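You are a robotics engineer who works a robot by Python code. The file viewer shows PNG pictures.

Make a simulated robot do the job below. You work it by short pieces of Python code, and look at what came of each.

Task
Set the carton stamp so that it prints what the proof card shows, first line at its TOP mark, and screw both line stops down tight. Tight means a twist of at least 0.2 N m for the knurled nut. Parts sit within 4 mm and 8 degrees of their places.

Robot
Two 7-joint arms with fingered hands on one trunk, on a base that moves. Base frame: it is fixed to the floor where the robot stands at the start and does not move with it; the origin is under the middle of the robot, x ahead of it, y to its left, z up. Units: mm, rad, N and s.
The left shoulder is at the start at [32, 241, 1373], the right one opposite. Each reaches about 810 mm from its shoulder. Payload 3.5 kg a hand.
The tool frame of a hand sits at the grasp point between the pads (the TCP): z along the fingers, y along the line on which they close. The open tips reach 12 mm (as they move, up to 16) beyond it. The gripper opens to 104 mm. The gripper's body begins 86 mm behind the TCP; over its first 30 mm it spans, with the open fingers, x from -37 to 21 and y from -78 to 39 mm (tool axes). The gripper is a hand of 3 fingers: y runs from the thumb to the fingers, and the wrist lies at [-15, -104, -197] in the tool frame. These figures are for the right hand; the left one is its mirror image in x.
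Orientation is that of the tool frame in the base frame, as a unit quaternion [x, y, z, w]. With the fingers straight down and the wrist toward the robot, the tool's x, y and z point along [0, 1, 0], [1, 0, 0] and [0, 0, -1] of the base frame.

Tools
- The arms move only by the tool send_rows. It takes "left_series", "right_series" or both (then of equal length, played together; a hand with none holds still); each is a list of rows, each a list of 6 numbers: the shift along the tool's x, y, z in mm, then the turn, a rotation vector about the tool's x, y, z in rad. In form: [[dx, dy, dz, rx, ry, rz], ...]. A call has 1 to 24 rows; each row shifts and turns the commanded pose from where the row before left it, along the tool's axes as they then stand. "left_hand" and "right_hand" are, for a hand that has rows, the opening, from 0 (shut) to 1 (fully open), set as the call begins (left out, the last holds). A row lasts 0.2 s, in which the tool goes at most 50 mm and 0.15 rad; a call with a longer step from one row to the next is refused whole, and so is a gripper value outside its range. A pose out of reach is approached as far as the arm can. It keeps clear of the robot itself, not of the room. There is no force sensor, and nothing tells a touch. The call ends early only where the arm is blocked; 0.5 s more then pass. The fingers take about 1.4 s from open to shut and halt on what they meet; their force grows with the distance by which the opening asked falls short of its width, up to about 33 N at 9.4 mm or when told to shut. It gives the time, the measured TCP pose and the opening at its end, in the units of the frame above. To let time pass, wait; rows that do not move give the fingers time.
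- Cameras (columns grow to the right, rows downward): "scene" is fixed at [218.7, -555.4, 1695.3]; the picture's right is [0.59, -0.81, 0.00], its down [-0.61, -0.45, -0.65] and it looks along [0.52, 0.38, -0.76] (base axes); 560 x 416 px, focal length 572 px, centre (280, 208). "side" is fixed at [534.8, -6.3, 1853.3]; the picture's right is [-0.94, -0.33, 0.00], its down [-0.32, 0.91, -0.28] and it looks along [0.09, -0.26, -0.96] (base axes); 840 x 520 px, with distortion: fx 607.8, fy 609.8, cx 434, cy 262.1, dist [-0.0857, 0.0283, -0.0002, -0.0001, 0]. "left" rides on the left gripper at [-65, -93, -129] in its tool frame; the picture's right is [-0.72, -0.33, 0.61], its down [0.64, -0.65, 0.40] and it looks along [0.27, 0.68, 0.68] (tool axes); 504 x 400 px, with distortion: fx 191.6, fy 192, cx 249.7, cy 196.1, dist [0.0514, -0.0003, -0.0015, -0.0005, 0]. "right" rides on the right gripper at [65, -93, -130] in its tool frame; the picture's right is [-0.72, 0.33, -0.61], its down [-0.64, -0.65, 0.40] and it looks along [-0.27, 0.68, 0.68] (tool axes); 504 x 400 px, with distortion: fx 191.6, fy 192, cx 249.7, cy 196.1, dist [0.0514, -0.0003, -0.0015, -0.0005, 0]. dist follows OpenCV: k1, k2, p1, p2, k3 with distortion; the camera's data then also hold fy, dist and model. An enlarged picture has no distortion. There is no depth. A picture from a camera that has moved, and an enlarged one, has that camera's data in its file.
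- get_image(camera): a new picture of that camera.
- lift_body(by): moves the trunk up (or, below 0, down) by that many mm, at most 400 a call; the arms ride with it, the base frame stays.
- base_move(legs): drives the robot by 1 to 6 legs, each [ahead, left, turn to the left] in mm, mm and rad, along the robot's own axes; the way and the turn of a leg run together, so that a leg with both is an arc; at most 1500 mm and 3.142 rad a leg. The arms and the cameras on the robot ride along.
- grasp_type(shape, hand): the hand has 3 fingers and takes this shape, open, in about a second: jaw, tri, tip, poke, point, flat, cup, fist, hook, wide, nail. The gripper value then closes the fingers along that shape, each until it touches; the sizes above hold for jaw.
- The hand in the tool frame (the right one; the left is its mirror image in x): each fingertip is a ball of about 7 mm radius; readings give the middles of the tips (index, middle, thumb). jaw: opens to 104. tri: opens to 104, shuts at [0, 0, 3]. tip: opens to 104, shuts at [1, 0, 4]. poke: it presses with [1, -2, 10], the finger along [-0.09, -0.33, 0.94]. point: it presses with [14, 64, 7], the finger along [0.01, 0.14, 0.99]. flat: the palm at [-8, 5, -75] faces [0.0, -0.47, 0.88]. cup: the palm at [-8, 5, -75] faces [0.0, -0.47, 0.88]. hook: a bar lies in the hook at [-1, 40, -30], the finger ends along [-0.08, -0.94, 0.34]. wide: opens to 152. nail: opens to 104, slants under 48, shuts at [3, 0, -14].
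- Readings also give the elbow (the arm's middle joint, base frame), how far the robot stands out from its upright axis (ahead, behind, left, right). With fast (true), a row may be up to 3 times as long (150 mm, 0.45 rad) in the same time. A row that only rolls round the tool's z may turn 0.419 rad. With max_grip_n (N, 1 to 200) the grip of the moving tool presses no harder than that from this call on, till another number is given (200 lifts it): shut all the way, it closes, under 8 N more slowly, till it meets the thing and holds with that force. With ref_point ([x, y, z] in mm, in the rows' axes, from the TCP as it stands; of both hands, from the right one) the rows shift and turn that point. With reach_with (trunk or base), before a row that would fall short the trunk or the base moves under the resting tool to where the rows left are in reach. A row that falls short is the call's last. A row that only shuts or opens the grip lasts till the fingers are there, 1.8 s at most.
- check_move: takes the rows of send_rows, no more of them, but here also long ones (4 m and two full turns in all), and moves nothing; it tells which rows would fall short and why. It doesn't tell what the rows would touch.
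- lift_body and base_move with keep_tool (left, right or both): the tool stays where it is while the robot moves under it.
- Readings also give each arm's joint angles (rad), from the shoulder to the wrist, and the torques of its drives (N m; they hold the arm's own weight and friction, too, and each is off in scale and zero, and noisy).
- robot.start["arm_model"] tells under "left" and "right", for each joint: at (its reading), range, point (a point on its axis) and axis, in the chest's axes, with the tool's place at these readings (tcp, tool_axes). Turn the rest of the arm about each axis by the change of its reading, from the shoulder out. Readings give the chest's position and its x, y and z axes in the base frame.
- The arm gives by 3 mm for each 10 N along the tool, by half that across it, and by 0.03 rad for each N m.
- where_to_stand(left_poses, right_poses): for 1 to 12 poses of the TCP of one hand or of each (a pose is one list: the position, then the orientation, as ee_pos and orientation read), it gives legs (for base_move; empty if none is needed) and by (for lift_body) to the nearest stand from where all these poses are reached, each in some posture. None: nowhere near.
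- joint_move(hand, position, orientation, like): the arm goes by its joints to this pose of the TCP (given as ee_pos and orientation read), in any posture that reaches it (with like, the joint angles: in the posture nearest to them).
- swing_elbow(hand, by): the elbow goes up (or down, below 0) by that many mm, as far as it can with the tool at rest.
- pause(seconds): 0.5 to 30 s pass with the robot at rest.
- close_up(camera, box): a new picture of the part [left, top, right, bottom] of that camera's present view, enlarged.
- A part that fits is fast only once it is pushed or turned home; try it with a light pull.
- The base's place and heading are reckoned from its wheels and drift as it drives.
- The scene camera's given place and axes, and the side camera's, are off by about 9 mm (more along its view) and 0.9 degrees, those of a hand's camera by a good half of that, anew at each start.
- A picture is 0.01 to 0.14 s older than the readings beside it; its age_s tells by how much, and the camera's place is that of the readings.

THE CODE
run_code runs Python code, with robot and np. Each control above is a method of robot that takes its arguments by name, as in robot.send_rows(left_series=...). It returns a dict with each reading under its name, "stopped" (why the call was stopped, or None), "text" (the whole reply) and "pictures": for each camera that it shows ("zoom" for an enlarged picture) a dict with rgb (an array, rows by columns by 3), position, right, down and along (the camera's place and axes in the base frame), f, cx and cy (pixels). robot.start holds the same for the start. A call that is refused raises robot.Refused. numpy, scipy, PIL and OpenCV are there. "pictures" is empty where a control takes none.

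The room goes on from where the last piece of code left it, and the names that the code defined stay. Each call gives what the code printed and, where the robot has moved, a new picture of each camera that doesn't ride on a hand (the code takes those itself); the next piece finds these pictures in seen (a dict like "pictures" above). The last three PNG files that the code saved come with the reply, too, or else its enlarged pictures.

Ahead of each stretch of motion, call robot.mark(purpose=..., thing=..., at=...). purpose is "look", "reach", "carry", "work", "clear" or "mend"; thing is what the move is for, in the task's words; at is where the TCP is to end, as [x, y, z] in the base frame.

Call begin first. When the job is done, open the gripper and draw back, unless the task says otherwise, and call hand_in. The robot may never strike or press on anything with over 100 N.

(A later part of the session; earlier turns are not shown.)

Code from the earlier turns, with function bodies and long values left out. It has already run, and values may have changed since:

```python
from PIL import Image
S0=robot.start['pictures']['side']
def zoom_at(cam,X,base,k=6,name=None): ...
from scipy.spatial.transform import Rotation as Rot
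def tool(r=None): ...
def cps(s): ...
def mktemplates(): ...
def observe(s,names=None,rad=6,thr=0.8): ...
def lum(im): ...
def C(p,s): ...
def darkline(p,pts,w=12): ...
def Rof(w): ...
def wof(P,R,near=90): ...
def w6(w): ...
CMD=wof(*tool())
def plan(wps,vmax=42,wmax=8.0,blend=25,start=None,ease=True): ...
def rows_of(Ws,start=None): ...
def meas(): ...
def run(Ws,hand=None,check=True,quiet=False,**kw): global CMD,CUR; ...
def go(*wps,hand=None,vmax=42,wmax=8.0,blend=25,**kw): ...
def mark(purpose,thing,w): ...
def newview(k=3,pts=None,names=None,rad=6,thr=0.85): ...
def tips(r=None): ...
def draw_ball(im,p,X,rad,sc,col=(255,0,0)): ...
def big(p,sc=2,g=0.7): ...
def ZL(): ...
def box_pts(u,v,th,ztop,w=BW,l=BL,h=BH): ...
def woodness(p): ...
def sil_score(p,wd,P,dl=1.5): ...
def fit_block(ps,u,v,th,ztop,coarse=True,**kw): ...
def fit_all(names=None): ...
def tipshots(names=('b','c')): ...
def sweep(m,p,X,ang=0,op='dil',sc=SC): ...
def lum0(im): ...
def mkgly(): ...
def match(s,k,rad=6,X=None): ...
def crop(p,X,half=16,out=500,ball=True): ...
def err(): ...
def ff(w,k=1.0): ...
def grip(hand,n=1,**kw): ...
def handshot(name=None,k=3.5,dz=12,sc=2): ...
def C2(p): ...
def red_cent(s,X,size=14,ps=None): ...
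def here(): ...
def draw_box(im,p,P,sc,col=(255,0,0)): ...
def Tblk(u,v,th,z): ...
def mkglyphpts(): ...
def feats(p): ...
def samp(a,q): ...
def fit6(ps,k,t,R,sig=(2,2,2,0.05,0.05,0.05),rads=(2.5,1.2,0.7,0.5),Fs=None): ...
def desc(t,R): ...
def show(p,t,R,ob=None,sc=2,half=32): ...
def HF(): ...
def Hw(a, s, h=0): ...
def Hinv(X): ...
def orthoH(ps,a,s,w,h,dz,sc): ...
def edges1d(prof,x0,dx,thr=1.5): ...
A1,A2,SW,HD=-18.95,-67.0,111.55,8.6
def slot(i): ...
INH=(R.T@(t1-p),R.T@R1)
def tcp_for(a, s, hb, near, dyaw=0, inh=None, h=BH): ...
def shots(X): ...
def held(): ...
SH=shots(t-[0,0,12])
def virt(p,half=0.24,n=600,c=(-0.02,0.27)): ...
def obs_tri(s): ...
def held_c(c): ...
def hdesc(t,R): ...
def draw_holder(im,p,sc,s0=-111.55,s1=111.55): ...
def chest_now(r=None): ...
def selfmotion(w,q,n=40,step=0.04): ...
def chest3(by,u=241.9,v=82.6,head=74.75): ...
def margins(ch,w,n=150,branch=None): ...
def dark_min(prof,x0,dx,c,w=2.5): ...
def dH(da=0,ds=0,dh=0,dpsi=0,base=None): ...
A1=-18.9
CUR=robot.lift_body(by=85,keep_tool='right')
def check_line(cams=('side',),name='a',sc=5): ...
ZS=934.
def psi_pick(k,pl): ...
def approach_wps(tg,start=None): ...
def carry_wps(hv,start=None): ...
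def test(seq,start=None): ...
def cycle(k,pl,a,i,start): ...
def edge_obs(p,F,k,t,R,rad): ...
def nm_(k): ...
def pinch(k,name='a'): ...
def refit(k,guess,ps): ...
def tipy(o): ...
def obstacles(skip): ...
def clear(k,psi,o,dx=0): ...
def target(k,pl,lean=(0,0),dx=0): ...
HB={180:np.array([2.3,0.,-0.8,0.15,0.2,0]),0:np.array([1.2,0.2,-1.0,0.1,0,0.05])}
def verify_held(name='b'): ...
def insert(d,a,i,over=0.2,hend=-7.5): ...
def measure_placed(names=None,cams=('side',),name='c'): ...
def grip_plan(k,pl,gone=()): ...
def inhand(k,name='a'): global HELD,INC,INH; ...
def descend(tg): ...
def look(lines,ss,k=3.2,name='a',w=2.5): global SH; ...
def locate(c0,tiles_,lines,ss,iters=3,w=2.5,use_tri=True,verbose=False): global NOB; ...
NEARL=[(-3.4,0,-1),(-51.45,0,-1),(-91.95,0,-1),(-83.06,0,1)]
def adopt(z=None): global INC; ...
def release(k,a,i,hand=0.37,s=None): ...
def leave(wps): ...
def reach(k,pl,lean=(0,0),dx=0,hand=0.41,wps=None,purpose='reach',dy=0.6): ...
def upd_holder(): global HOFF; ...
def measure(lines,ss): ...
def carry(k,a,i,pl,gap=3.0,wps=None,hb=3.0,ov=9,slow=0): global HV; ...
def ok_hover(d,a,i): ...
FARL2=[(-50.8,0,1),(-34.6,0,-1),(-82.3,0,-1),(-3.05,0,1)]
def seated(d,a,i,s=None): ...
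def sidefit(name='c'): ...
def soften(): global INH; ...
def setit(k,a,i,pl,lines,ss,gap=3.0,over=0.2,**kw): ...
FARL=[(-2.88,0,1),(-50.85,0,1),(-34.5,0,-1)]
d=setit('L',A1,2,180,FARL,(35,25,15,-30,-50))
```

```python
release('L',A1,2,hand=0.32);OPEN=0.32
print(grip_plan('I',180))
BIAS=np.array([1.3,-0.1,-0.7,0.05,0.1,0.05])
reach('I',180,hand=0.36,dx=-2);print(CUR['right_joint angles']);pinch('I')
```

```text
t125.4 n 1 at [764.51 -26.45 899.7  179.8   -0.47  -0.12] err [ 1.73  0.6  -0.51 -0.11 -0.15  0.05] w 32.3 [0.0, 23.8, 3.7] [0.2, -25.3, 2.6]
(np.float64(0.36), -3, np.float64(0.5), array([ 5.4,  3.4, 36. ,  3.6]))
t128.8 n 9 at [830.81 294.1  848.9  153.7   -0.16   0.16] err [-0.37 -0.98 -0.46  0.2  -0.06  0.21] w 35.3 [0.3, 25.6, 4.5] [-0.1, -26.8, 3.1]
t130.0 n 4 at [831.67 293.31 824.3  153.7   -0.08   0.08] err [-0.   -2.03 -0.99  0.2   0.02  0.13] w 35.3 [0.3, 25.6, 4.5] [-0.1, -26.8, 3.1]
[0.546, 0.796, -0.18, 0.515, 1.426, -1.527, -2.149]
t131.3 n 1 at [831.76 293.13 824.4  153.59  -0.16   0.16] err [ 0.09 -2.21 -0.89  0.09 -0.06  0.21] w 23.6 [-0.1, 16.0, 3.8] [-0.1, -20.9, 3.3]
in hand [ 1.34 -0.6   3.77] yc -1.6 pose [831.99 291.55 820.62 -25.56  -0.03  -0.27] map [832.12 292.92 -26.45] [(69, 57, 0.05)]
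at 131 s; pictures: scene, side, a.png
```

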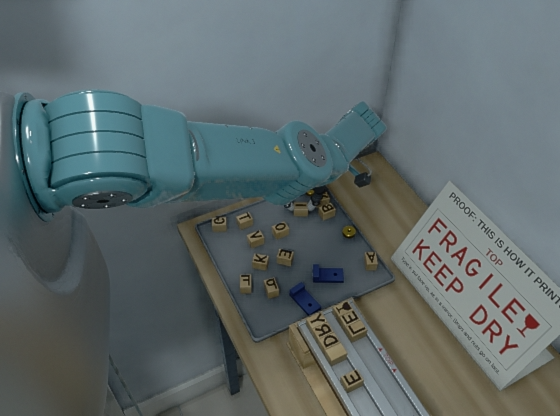

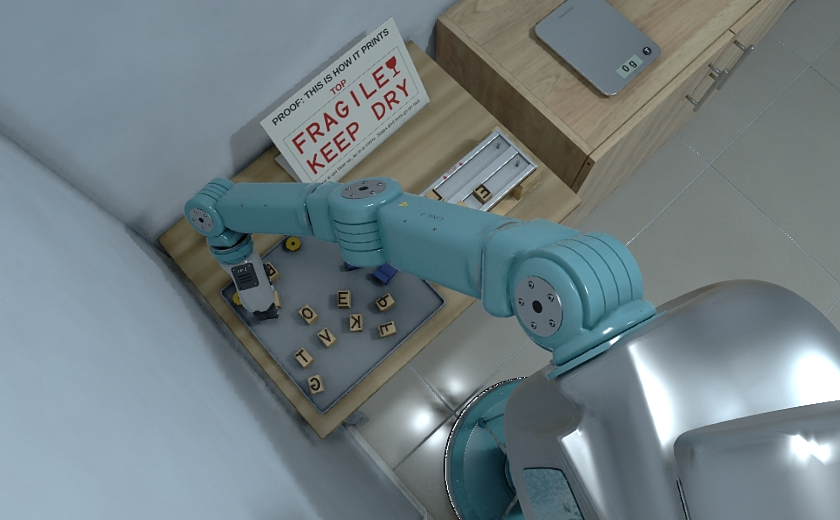

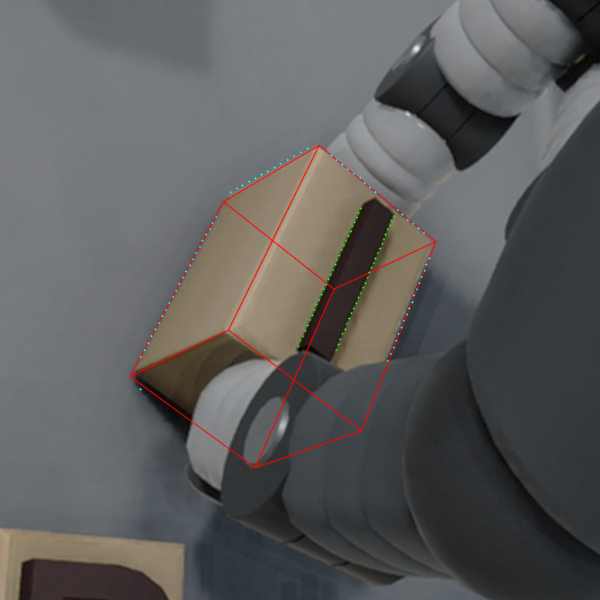

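```python
d=setit('I',A1,3,180,FARL,(15,5,-30,-45,-60))
```

```text
t134.6 n 14 at [764.44 -49.98 909.1  179.71  -0.02   0.41] err [ 1.38 -1.97 -0.05  0.    0.24  0.24] w 22.9 [-0.1, 16.0, 3.8] [-0.1, -20.9, 3.3]
[-1.049, 0.737, 0.887, 1.578, 1.587, -1.761, -2.508] [ 649. -168. 1210.]
locate [-0.4  -0.35 -0.26] [-0.02  0.01  0.03] n 16 tri 2 rms 0.06
held a,s,h,yaw,tilt [-18.74  38.46   4.15  -0.26   0.09  -0.13]
refit [-18.6   38.14   3.93  -0.87  -0.06  -0.16] [(61, 57, 0.07)]
t135.9 n 5 at [764.04 -45.56 897.4  180.63  -0.24   0.27] err [ 1.33 -1.16 -0.32  0.06  0.02  0.1 ] w 22.8 [-0.1, 16.0, 3.8] [0.3, -21.1, 3.3]
locate [-0.55  0.6   0.1 ] [ 0.    0.01 -0.03] n 16 tri 2 rms 0.05
held a,s,h,yaw,tilt [-18.11  41.55  -8.52   0.16  -0.    -0.06]
refit [-18.43  41.42  -8.55  -0.01   0.17  -0.32] [(49, 57, 0.08)]
at 136 s; pictures: scene, side, a.png, b.png, c.png
```

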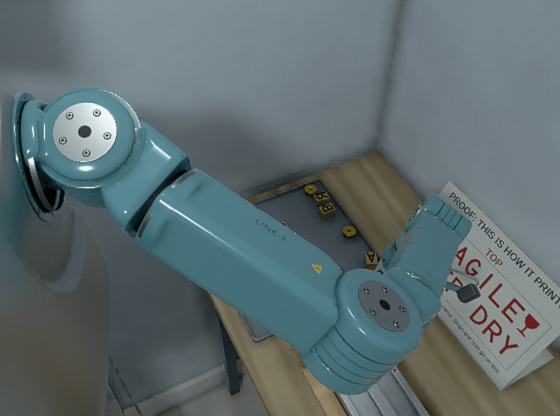

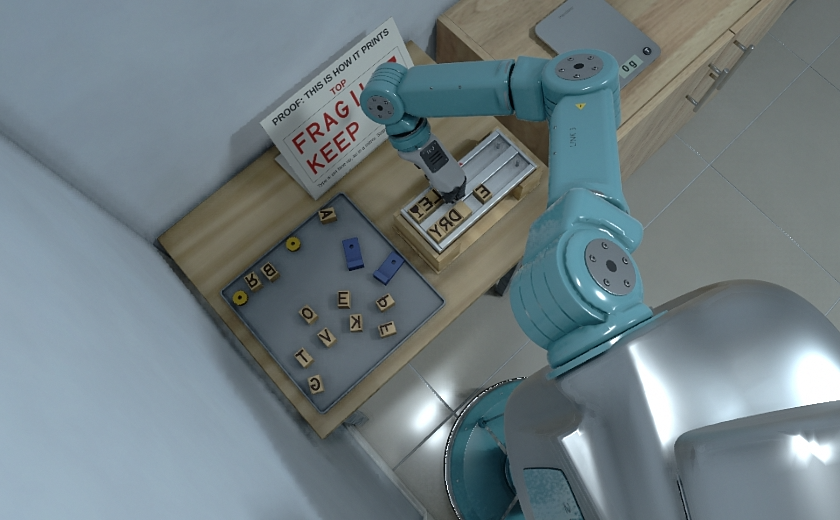

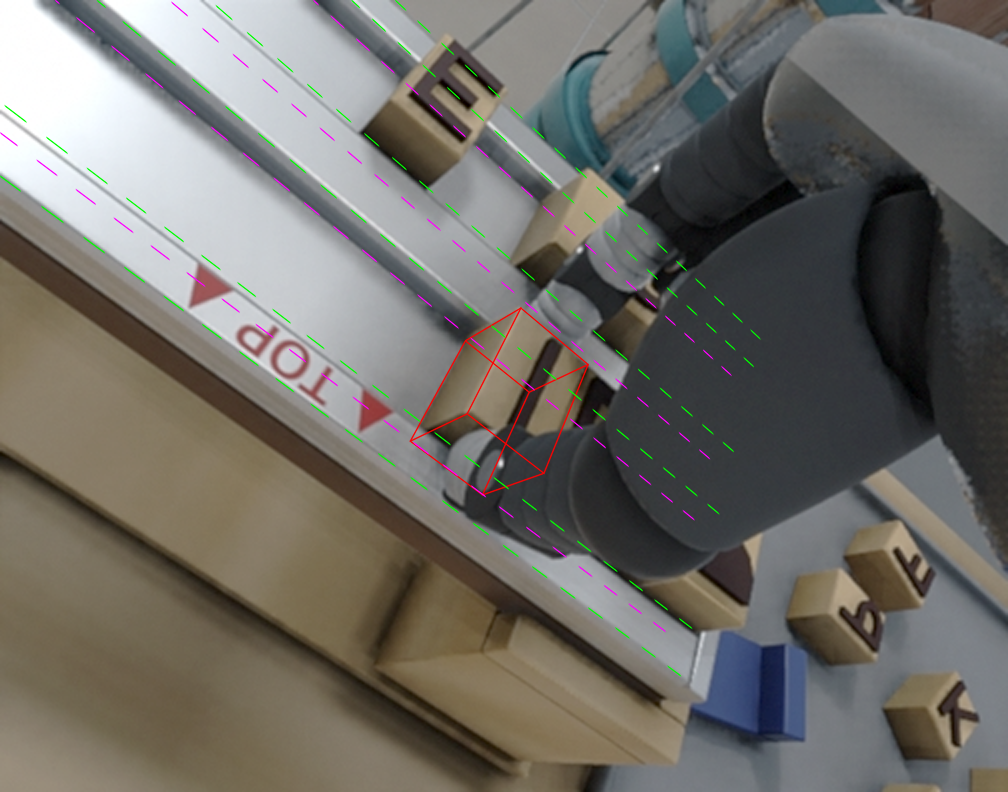

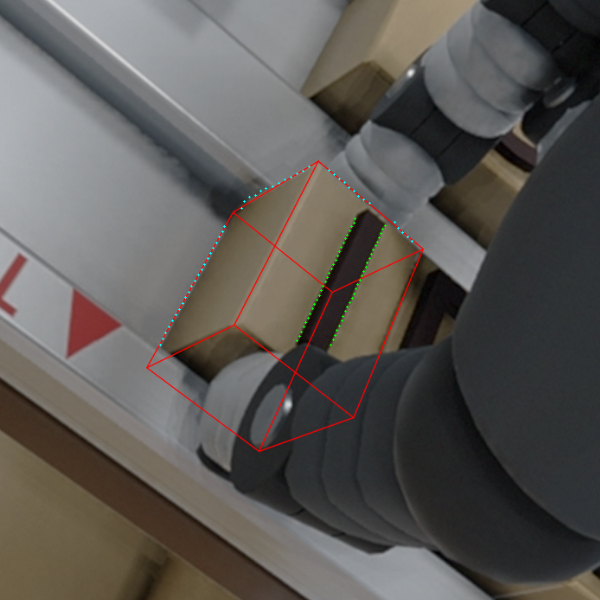

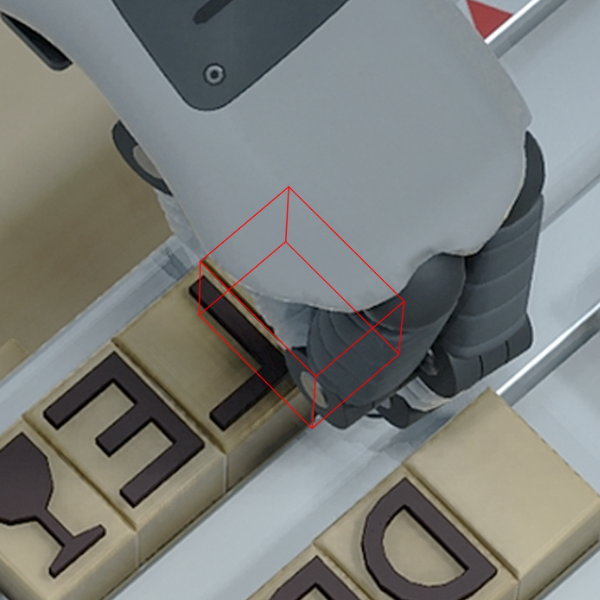

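```python
release('I',A1,3,hand=0.34);OPEN=0.34
print(grip_plan('G',180))
reach('G',180,hand=0.34,dx=3,dy=0.8);print(CUR['right_joint angles']);pinch('G')
```

```text
t137.3 n 1 at [764.73 -46.44 897.8  180.63  -0.33   0.33] err [ 2.02 -2.04  0.08  0.06 -0.08  0.16] w 32.8 [-0.3, 23.8, 3.8] [-0.1, -26.7, 3.1]
(np.float64(0.35), 3, np.float64(0.5), array([ 4.9,  2.9, 54.4,  2.6]))
t140.6 n 14 at [668.   325.18 850.8  156.6   -0.08   0.08] err [1.27 0.78 1.44 0.1  0.02 0.13] w 33.3 [-0.7, 24.9, 3.8] [-0.1, -26.7, 3.1]
t141.7 n 4 at [667.3  324.14 823.1  156.6    0.    -0.  ] err [ 0.57  0.01 -1.62  0.1   0.1   0.05] w 33.3 [-0.7, 24.9, 3.8] [-0.1, -26.7, 3.1]
[0.08, 0.738, -0.155, 1.431, 1.405, -1.33, -1.553]
t143.0 n 1 at [667.44 324.1  823.2  156.6   -0.08   0.08] err [ 0.7  -0.04 -1.52  0.1   0.02  0.13] w 22.2 [-0.1, 16.9, 4.7] [0.4, -19.9, 3.6]
in hand [-4.52 -0.3   2.94] yc -0.7 pose [669.36 327.84 820.65 -22.71   0.63   0.28] map [669.96 326.73 -23.45] [(63, 98, 0.09)]
at 143 s; pictures: scene, side, a.png
```

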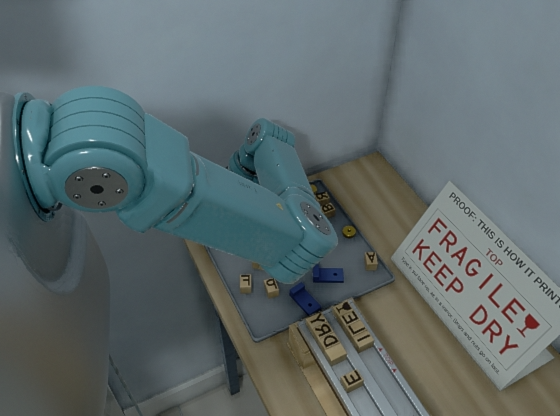

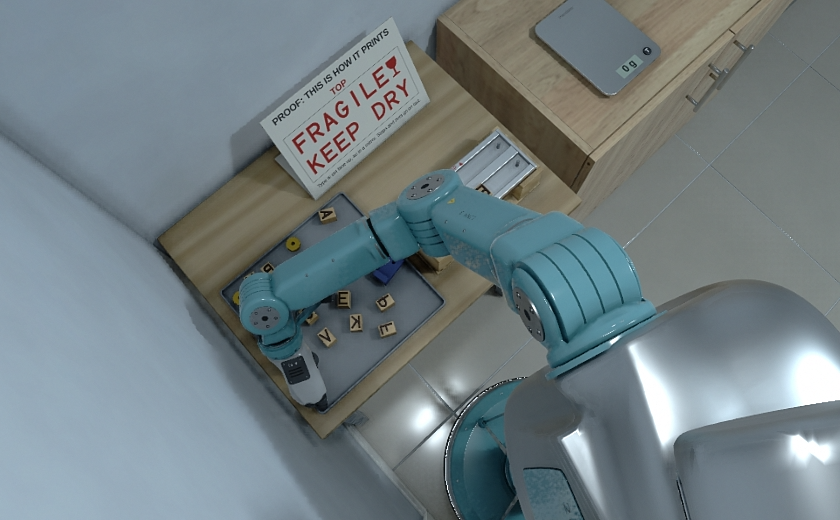

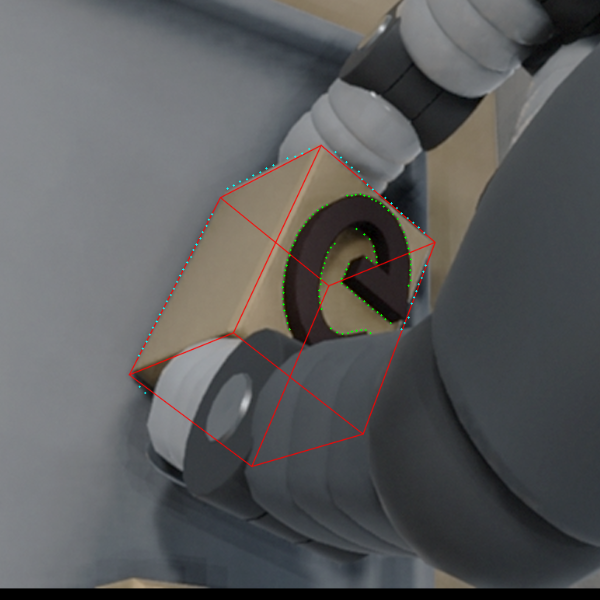

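```python
def setit(k,a,i,pl,lines,ss,gap=3.0,over=0.2,**kw):
    soften();carry(k,a,i,pl,gap=gap,**kw)
    d=measure(lines,ss);ok_hover(d,a,i)
    HB[pl][:3]+=0.35*(d[:3]-[a,slot(i)-gap,3])
    insert(d,a,i,over=over,hend=-min(7.4,INH[0][2]+3.8))
    d=measure(lines,ss);seated(d,a,i);return d
d=setit('G',A1,4,180,FARL,(-5,-28,-40,-55,-70))
```

```text
t146.5 n 15 at [763.91 -72.85 908.1  179.86  -0.28  -0.23] err [ 0.41  0.89  0.11 -0.    0.02 -0.07] w 22.3 [-0.1, 16.9, 4.7] [1.0, -20.0, 3.3]
[-1.056, 0.689, 0.925, 1.545, 1.552, -1.787, -2.588] [ 634. -176. 1205.]
locate [ 0.01 -0.7   0.27] [-0.03  0.01  0.03] n 16 tri 1 rms 0.17
held a,s,h,yaw,tilt [-19.37  19.15   2.98  -0.26   0.38   0.46]
refit [-19.55  18.59   2.76  -1.16   0.44   1.23] [(51, 93, 0.08)]
side [-18.02  16.96   2.79  -1.33   0.04   2.09] [(41, 30, 0.07)]
t147.8 n 5 at [765.25 -70.45 899.   181.2   -0.35   0.08] err [ 1.92 -1.49  0.51  0.17 -0.06  0.24] w 22.3 [-0.1, 16.9, 4.7] [1.0, -20.0, 3.3]
locate [-2.09 -0.63  0.05] [-0.04  0.01 -0.08] n 16 tri 1 rms 0.19
held a,s,h,yaw,tilt [-18.98  21.95  -6.56   0.04   0.32   1.29]
refit [-19.43  21.75  -6.75   0.77   1.02   0.85] [(54, 96, 0.12)]
at 148 s; pictures: scene, side, a.png, b.png, c.png
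```

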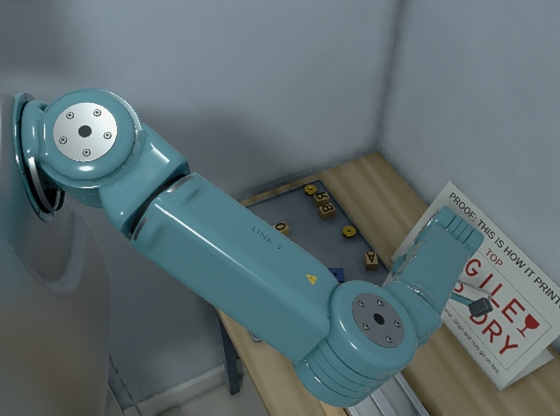

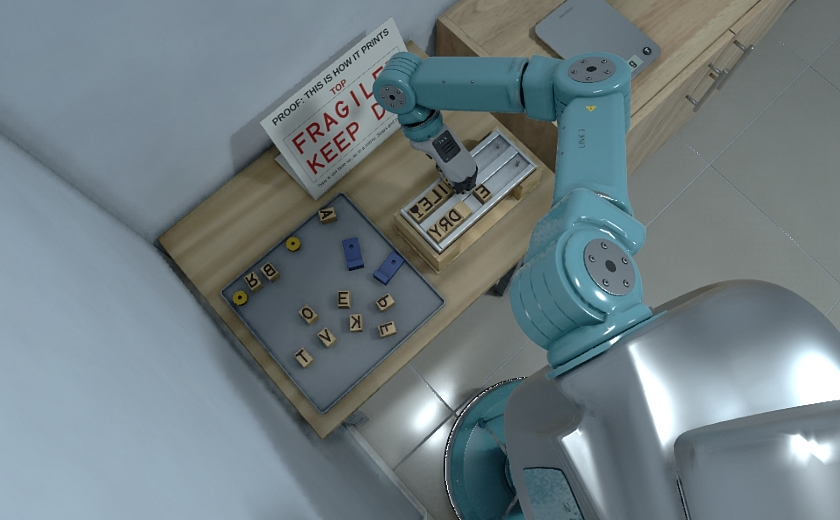

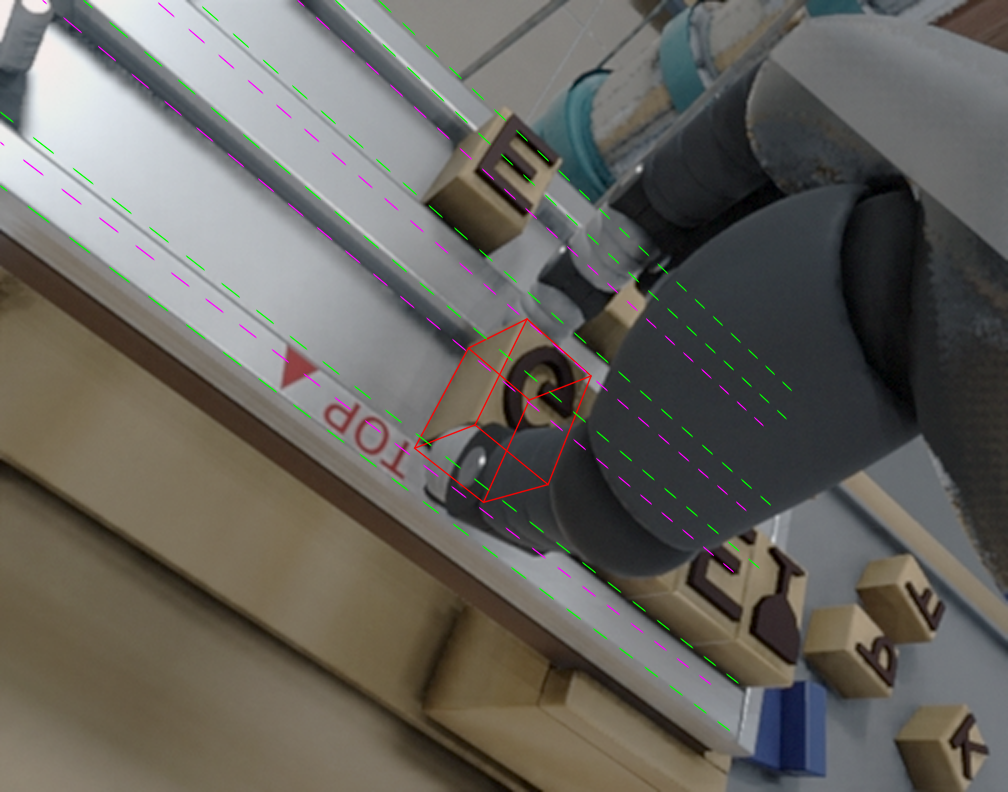

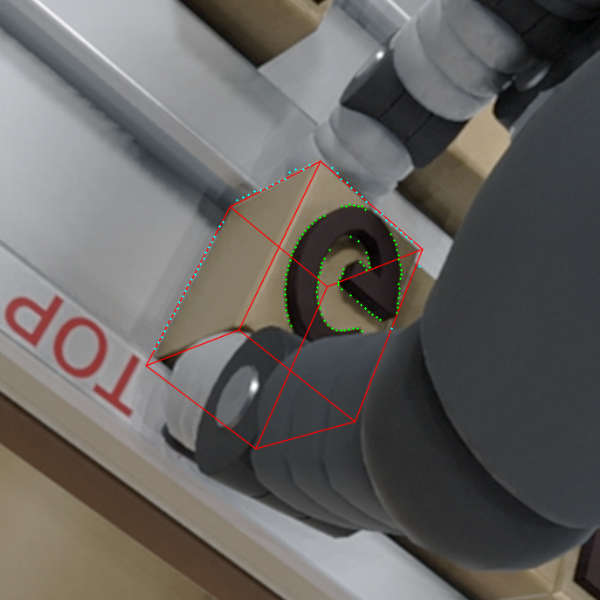

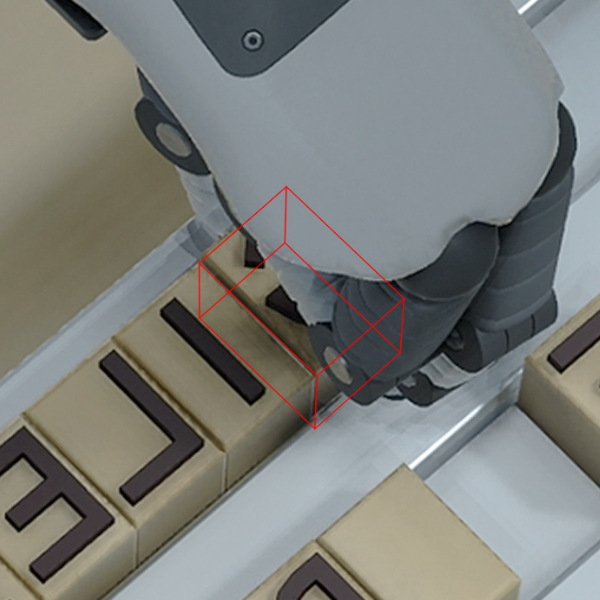

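```python
_sf=sidefit
def sidefit(name='c'):
    if abs(CMD[3])>60:return None     # from that side the hand hides the piece
    return _sf(name)
release('G',A1,4,hand=0.39);OPEN=0.39
reach('A',180,hand=0.39);print(CUR['right_joint angles']);pinch('A')
print(test(carry_wps(tcp_for(A1,slot(5)-12,3,180))+[tcp_for(A1,slot(5),-8,180)]))
```

```text
t149.5 n 1 at [766.03 -69.14 898.5  181.2   -0.35   0.08] err [ 2.7  -0.18  0.01  0.17 -0.06  0.24] w 39.4 [-0.1, 28.3, 2.7] [-0.9, -27.8, 2.3]
t153.9 n 20 at [892.99 119.72 849.1   66.62   0.23   0.01] err [ 0.75  0.19 -0.26  0.29  0.33  0.06] w 39.5 [-0.1, 28.3, 2.7] [-0.9, -27.8, 2.3]
t154.9 n 4 at [893.54 118.88 824.7   66.62   0.12  -0.11] err [ 1.13 -0.56 -0.53  0.29  0.22 -0.06] w 39.5 [-0.1, 28.3, 2.7] [-0.9, -27.8, 2.3]
[-0.497, 0.553, 0.792, 1.363, 1.269, -0.897, -0.873]
t156.4 n 1 at [893.73 118.75 824.2   66.62   0.23   0.01] err [ 1.31 -0.69 -1.03  0.29  0.33  0.06] w 25.8 [1.0, 16.2, 3.0] [-0.2, -21.1, 2.7]
in hand [ 1.09 -1.59  4.05] yc -1.7 pose [ 891.98  117.83  820.66 -112.81    0.4     0.13] map [ 893.31  118.88 -113.62] [(57, 92, 0.09)]
ok
at 156 s; pictures: scene, side, a.png
```

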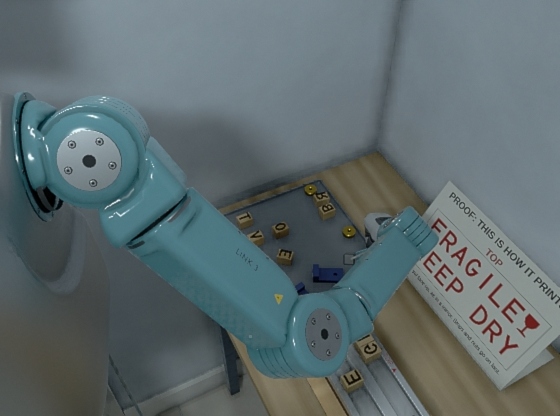

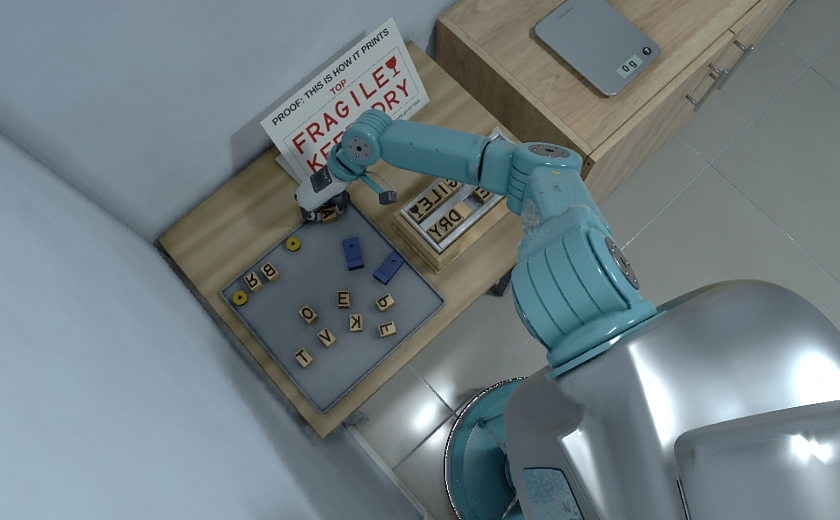

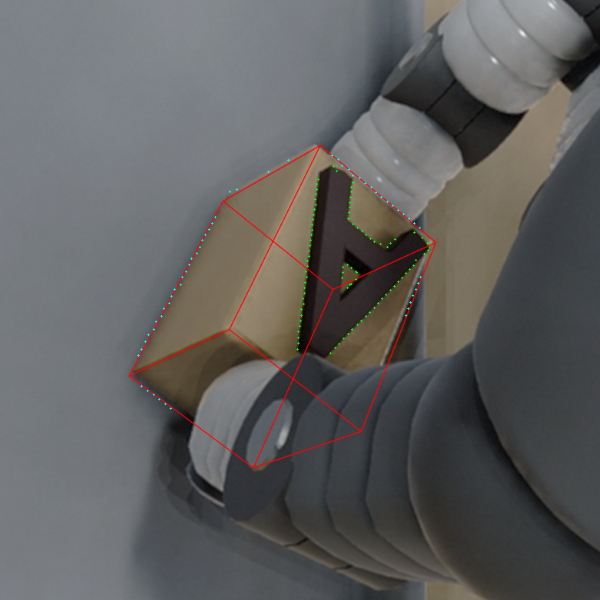

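```python
d=setit('A',A1,5,180,FARL,(-28,-40,-55,-70))
```

```text
t161.5 n 21 at [763.95 -88.19 907.7  180.22  -0.04   0.16] err [ 1.52 -0.63 -1.5   0.23 -0.05  0.07] w 24.8 [-0.3, 17.0, 4.1] [1.0, -20.9, 3.2]
[-1.066, 0.681, 0.932, 1.518, 1.538, -1.796, -2.632] [ 634. -177. 1210.]
locate [-1.63  0.38  0.53] [ 0.    0.02 -0.02] n 13 tri 1 rms 0.04
held a,s,h,yaw,tilt [-18.38  -1.29   2.28   0.17  -0.2    0.4 ]
refit [-18.75  -1.61   2.08  -1.54   0.38   1.2 ] [(53, 76, 0.08)]
t162.7 n 5 at [763.98 -85.02 898.2  181.55   0.02   0.26] err [ 1.74 -0.8  -1.51  0.03  0.01  0.17] w 24.8 [-0.3, 17.0, 4.1] [0.4, -20.3, 3.3]
locate [-0.34 -0.12  1.23] [-0.    0.02  0.02] n 13 tri 1 rms 0.03
held a,s,h,yaw,tilt [-18.33   1.27  -7.17  -0.22   0.25   1.31]
refit [-18.45   1.36  -7.33   0.86   0.02   1.48] [(48, 80, 0.09)]
at 163 s; pictures: scene, side, a.png, b.png
```

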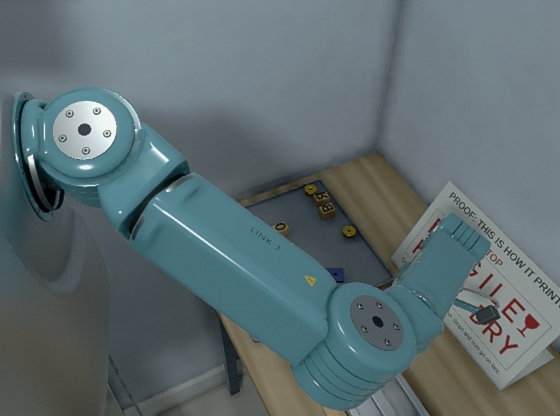

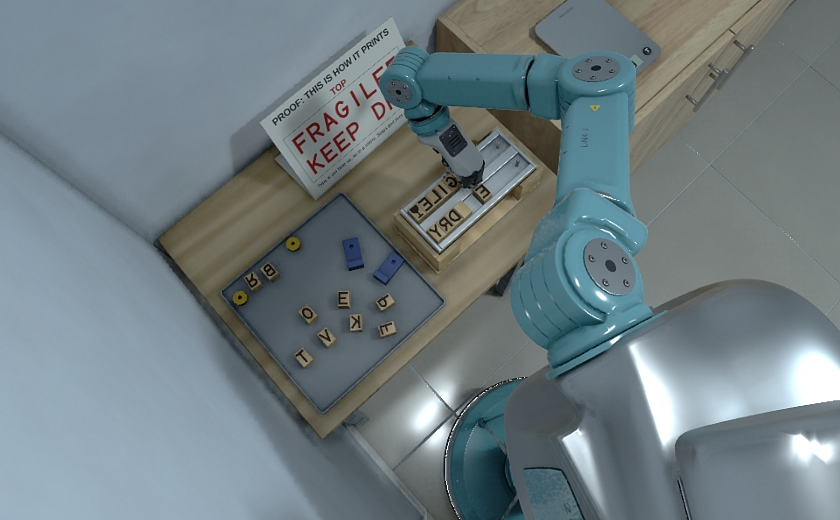

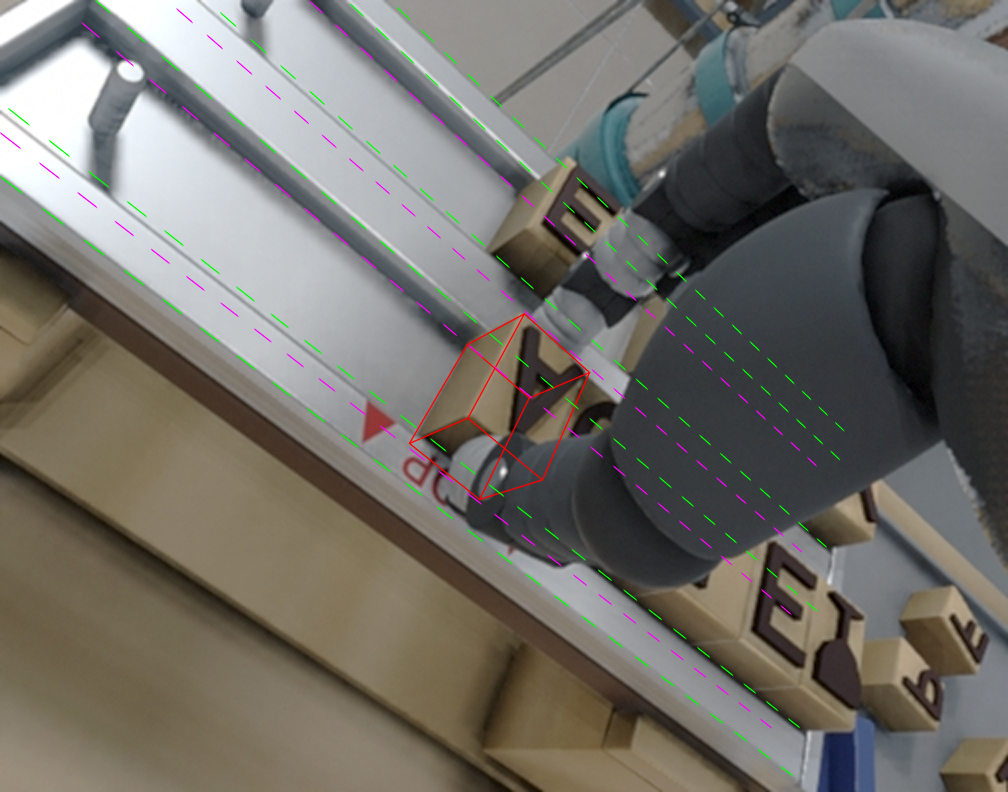

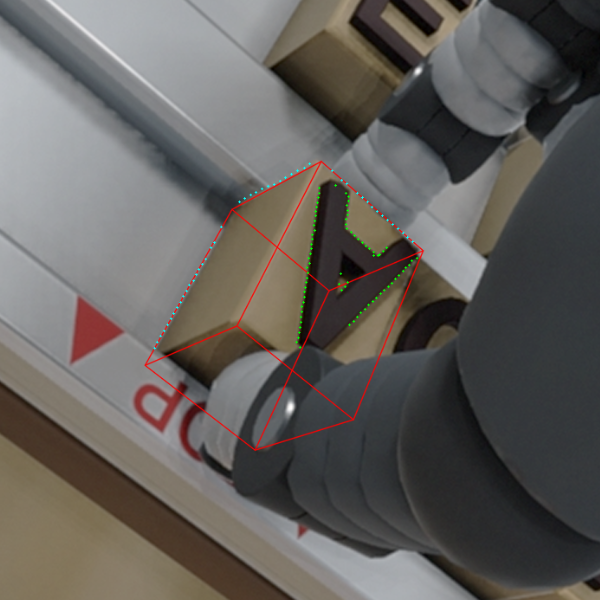

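```python
release('A',A1,5,hand=0.32);OPEN=0.32
reach('P',0,hand=0.41);print(CUR['right_joint angles']);pinch('P')
soften();print(test(carry_wps(tcp_for(A2,17.3,19,0))+[tcp_for(A2,slot(4),-8,0)]))
```

```text
t164.2 n 1 at [764.19 -84.34 898.4  181.55   0.02   0.26] err [ 1.95 -0.13 -1.31  0.03  0.01  0.17] w 33.2 [0.4, 24.0, 4.7] [0.5, -25.1, 2.6]
t168.6 n 14 at [698.48 145.57 849.    81.7   -0.04   0.23] err [ 0.76 -1.63 -0.36 -0.14  0.06  0.28] w 41.2 [0.5, 29.4, 5.1] [0.0, -30.0, 2.9]
t169.8 n 4 at [699.08 147.01 823.6   81.81  -0.15   0.21] err [ 1.19 -0.65 -1.66 -0.03 -0.05  0.26] w 41.2 [0.5, 29.4, 5.1] [0.0, -30.0, 2.9]
[-0.749, 0.222, 0.613, 1.977, 1.023, -0.866, -0.78]
t171.3 n 1 at [699.31 146.79 823.3   81.81  -0.15   0.21] err [ 1.42 -0.86 -1.96 -0.03 -0.05  0.26] w 25.5 [1.5, 18.0, 3.2] [-0.1, -19.9, 1.9]
in hand [ 0.86 -0.46  3.1 ] yc -0.1 pose [698.9  146.   820.56  83.35   0.63  -0.83] map [698.94 146.5   81.89] [(52, 53, 0.05)]
ok
at 171 s; pictures: scene, side, a.png
```

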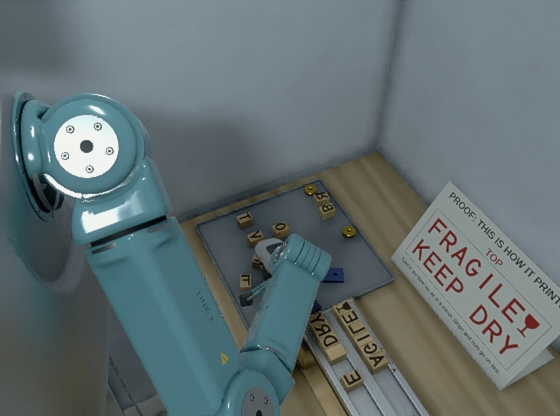

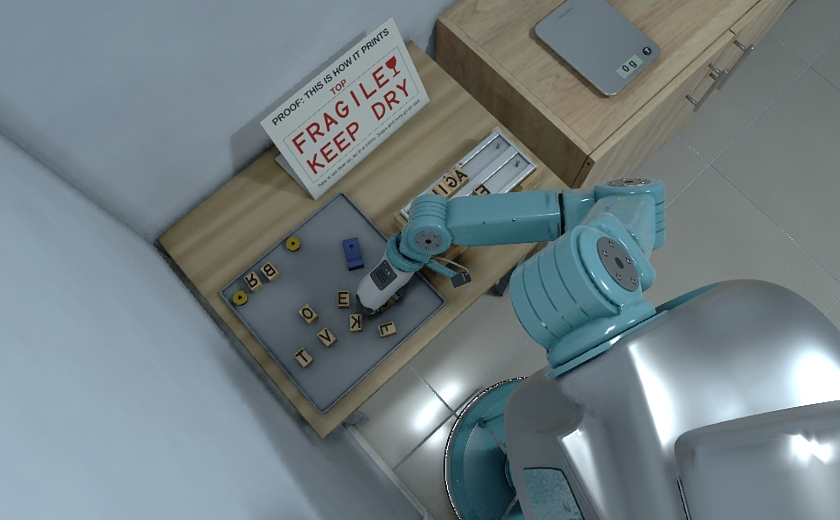

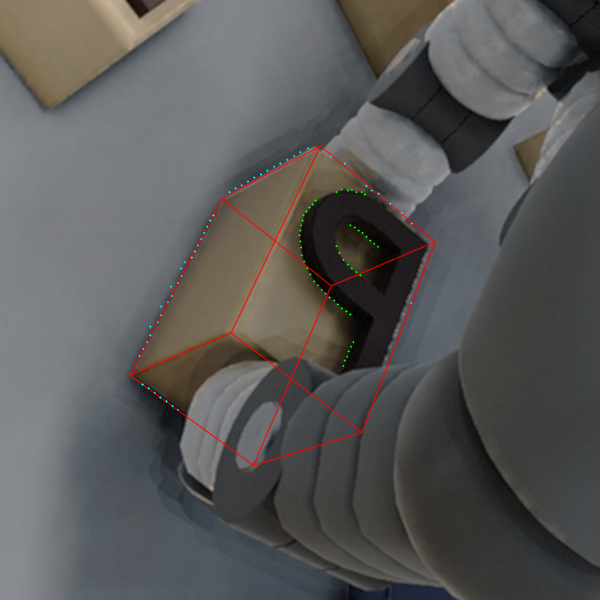

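```python
hv=tcp_for(A2,17.3,20,0);mark('carry','P type',tcp_for(A2,slot(4),-HD,0));HV=hv-HB[0]
wp=carry_wps(HV);wp[-2][2]=ZS+3
run(plan(wp,blend=14));print(CUR['right_joint angles'])
d=measure(NEARL,(70,50,30,-40,-60,-80))
```

```text
t174.4 n 13 at [719.17 -71.95 923.1   -0.71   0.71   0.5 ] err [ 2.14  0.27 -1.33  0.23  0.23  0.08] w 24.2 [-0.5, 18.5, 4.4] [-0.1, -19.9, 3.4]
[-1.124, -0.229, 0.96, 2.347, 0.422, -0.864, 0.649]
locate [-1.65 -0.    0.45] [-0.03 -0.    0.1 ] n 8 tri 0 rms 0.25
held a,s,h,yaw,tilt [-65.42  18.45  19.42   0.22  -0.35  -0.4 ]
refit [-65.32  17.84  19.06  -1.03  -0.35   0.24] [(42, 61, 0.07)]
side [-65.28  16.43  19.07  -1.4   -0.34   0.53] [(58, 84, 0.07)]
at 174 s; pictures: scene, side, a.png, b.png, c.png
```

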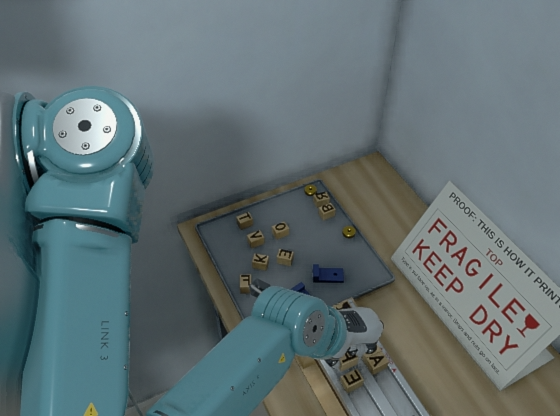

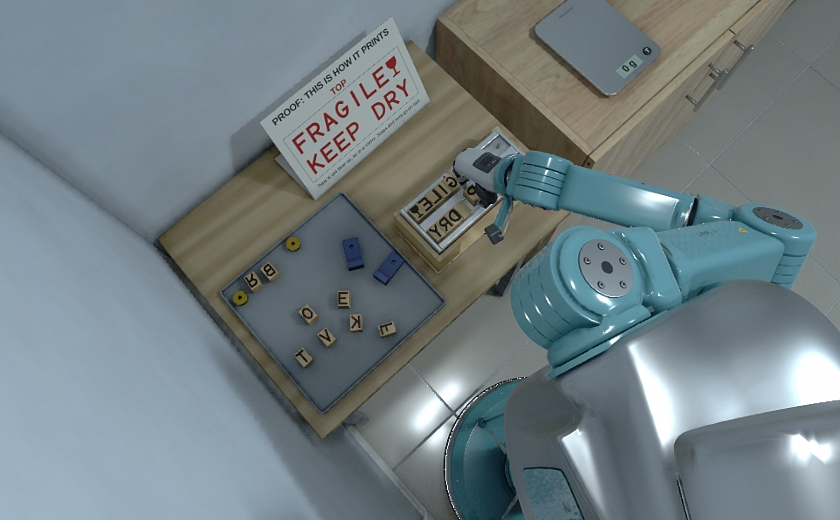

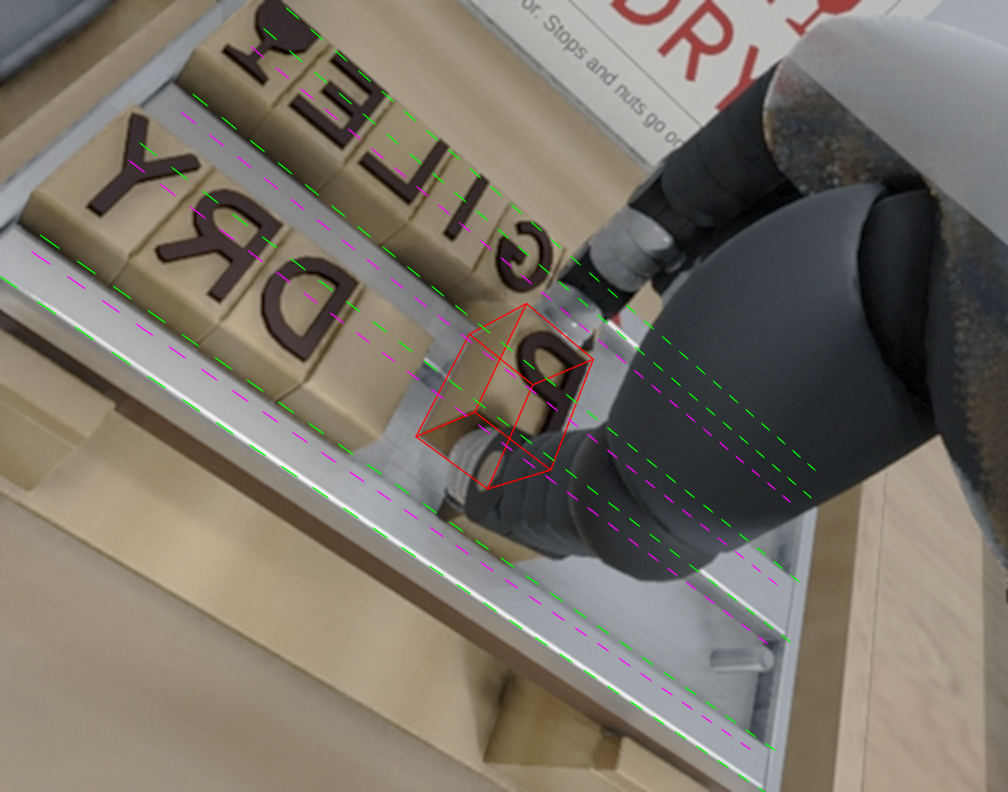

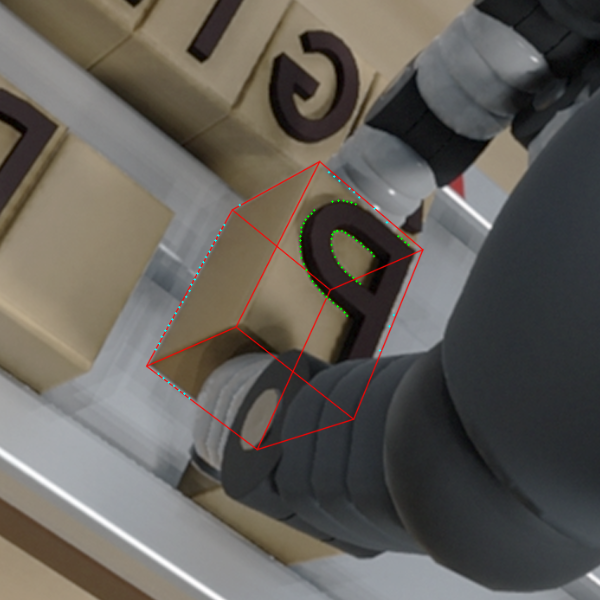

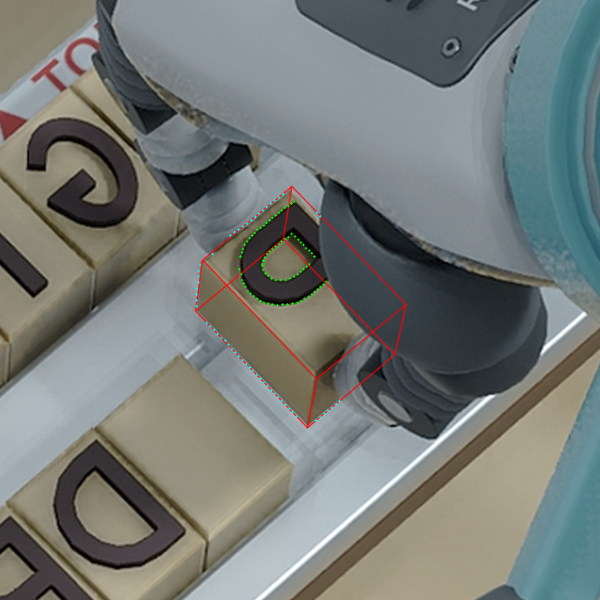

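```python
da=A2-d[0];s0=17.6-d[1];dh=-6.9-d[2];ds=slot(4)+0.2-d[1];dp=1.2
run([dH(da,s0,-1,dp),dH(da,s0,-5,dp),dH(da,s0,-13,dp),dH(da,s0,dh+7,dp),dH(da,s0,dh+2.5,dp),dH(da,s0+1,dh,dp),dH(da,ds,dh,dp)])
d=measure(NEARL,(70,50,30,-40,-60,-80));seated(d,A2,4)
```

```text
t176.2 n 7 at [717.99 -66.92 898.     0.28   0.71   0.51] err [ 2.73  0.01 -0.47  0.02  0.23  0.09] w 24.2 [-0.5, 18.5, 4.4] [-0.1, -19.9, 3.4]
locate [-0.14 -0.    1.83] [-0.03 -0.02  0.09] n 9 tri 0 rms 0.28
held a,s,h,yaw,tilt [-67.04  22.17  -6.88   0.04  -0.33   0.25]
refit [-67.43  22.6   -7.07  -0.79   1.23  -1.16] [(20, 70, 0.11)]
side [-67.37  21.66  -7.09   0.19   0.92  -1.12] [(29, 92, 0.11)]
at 176 s; pictures: scene, side, a.png, b.png, c.png
```

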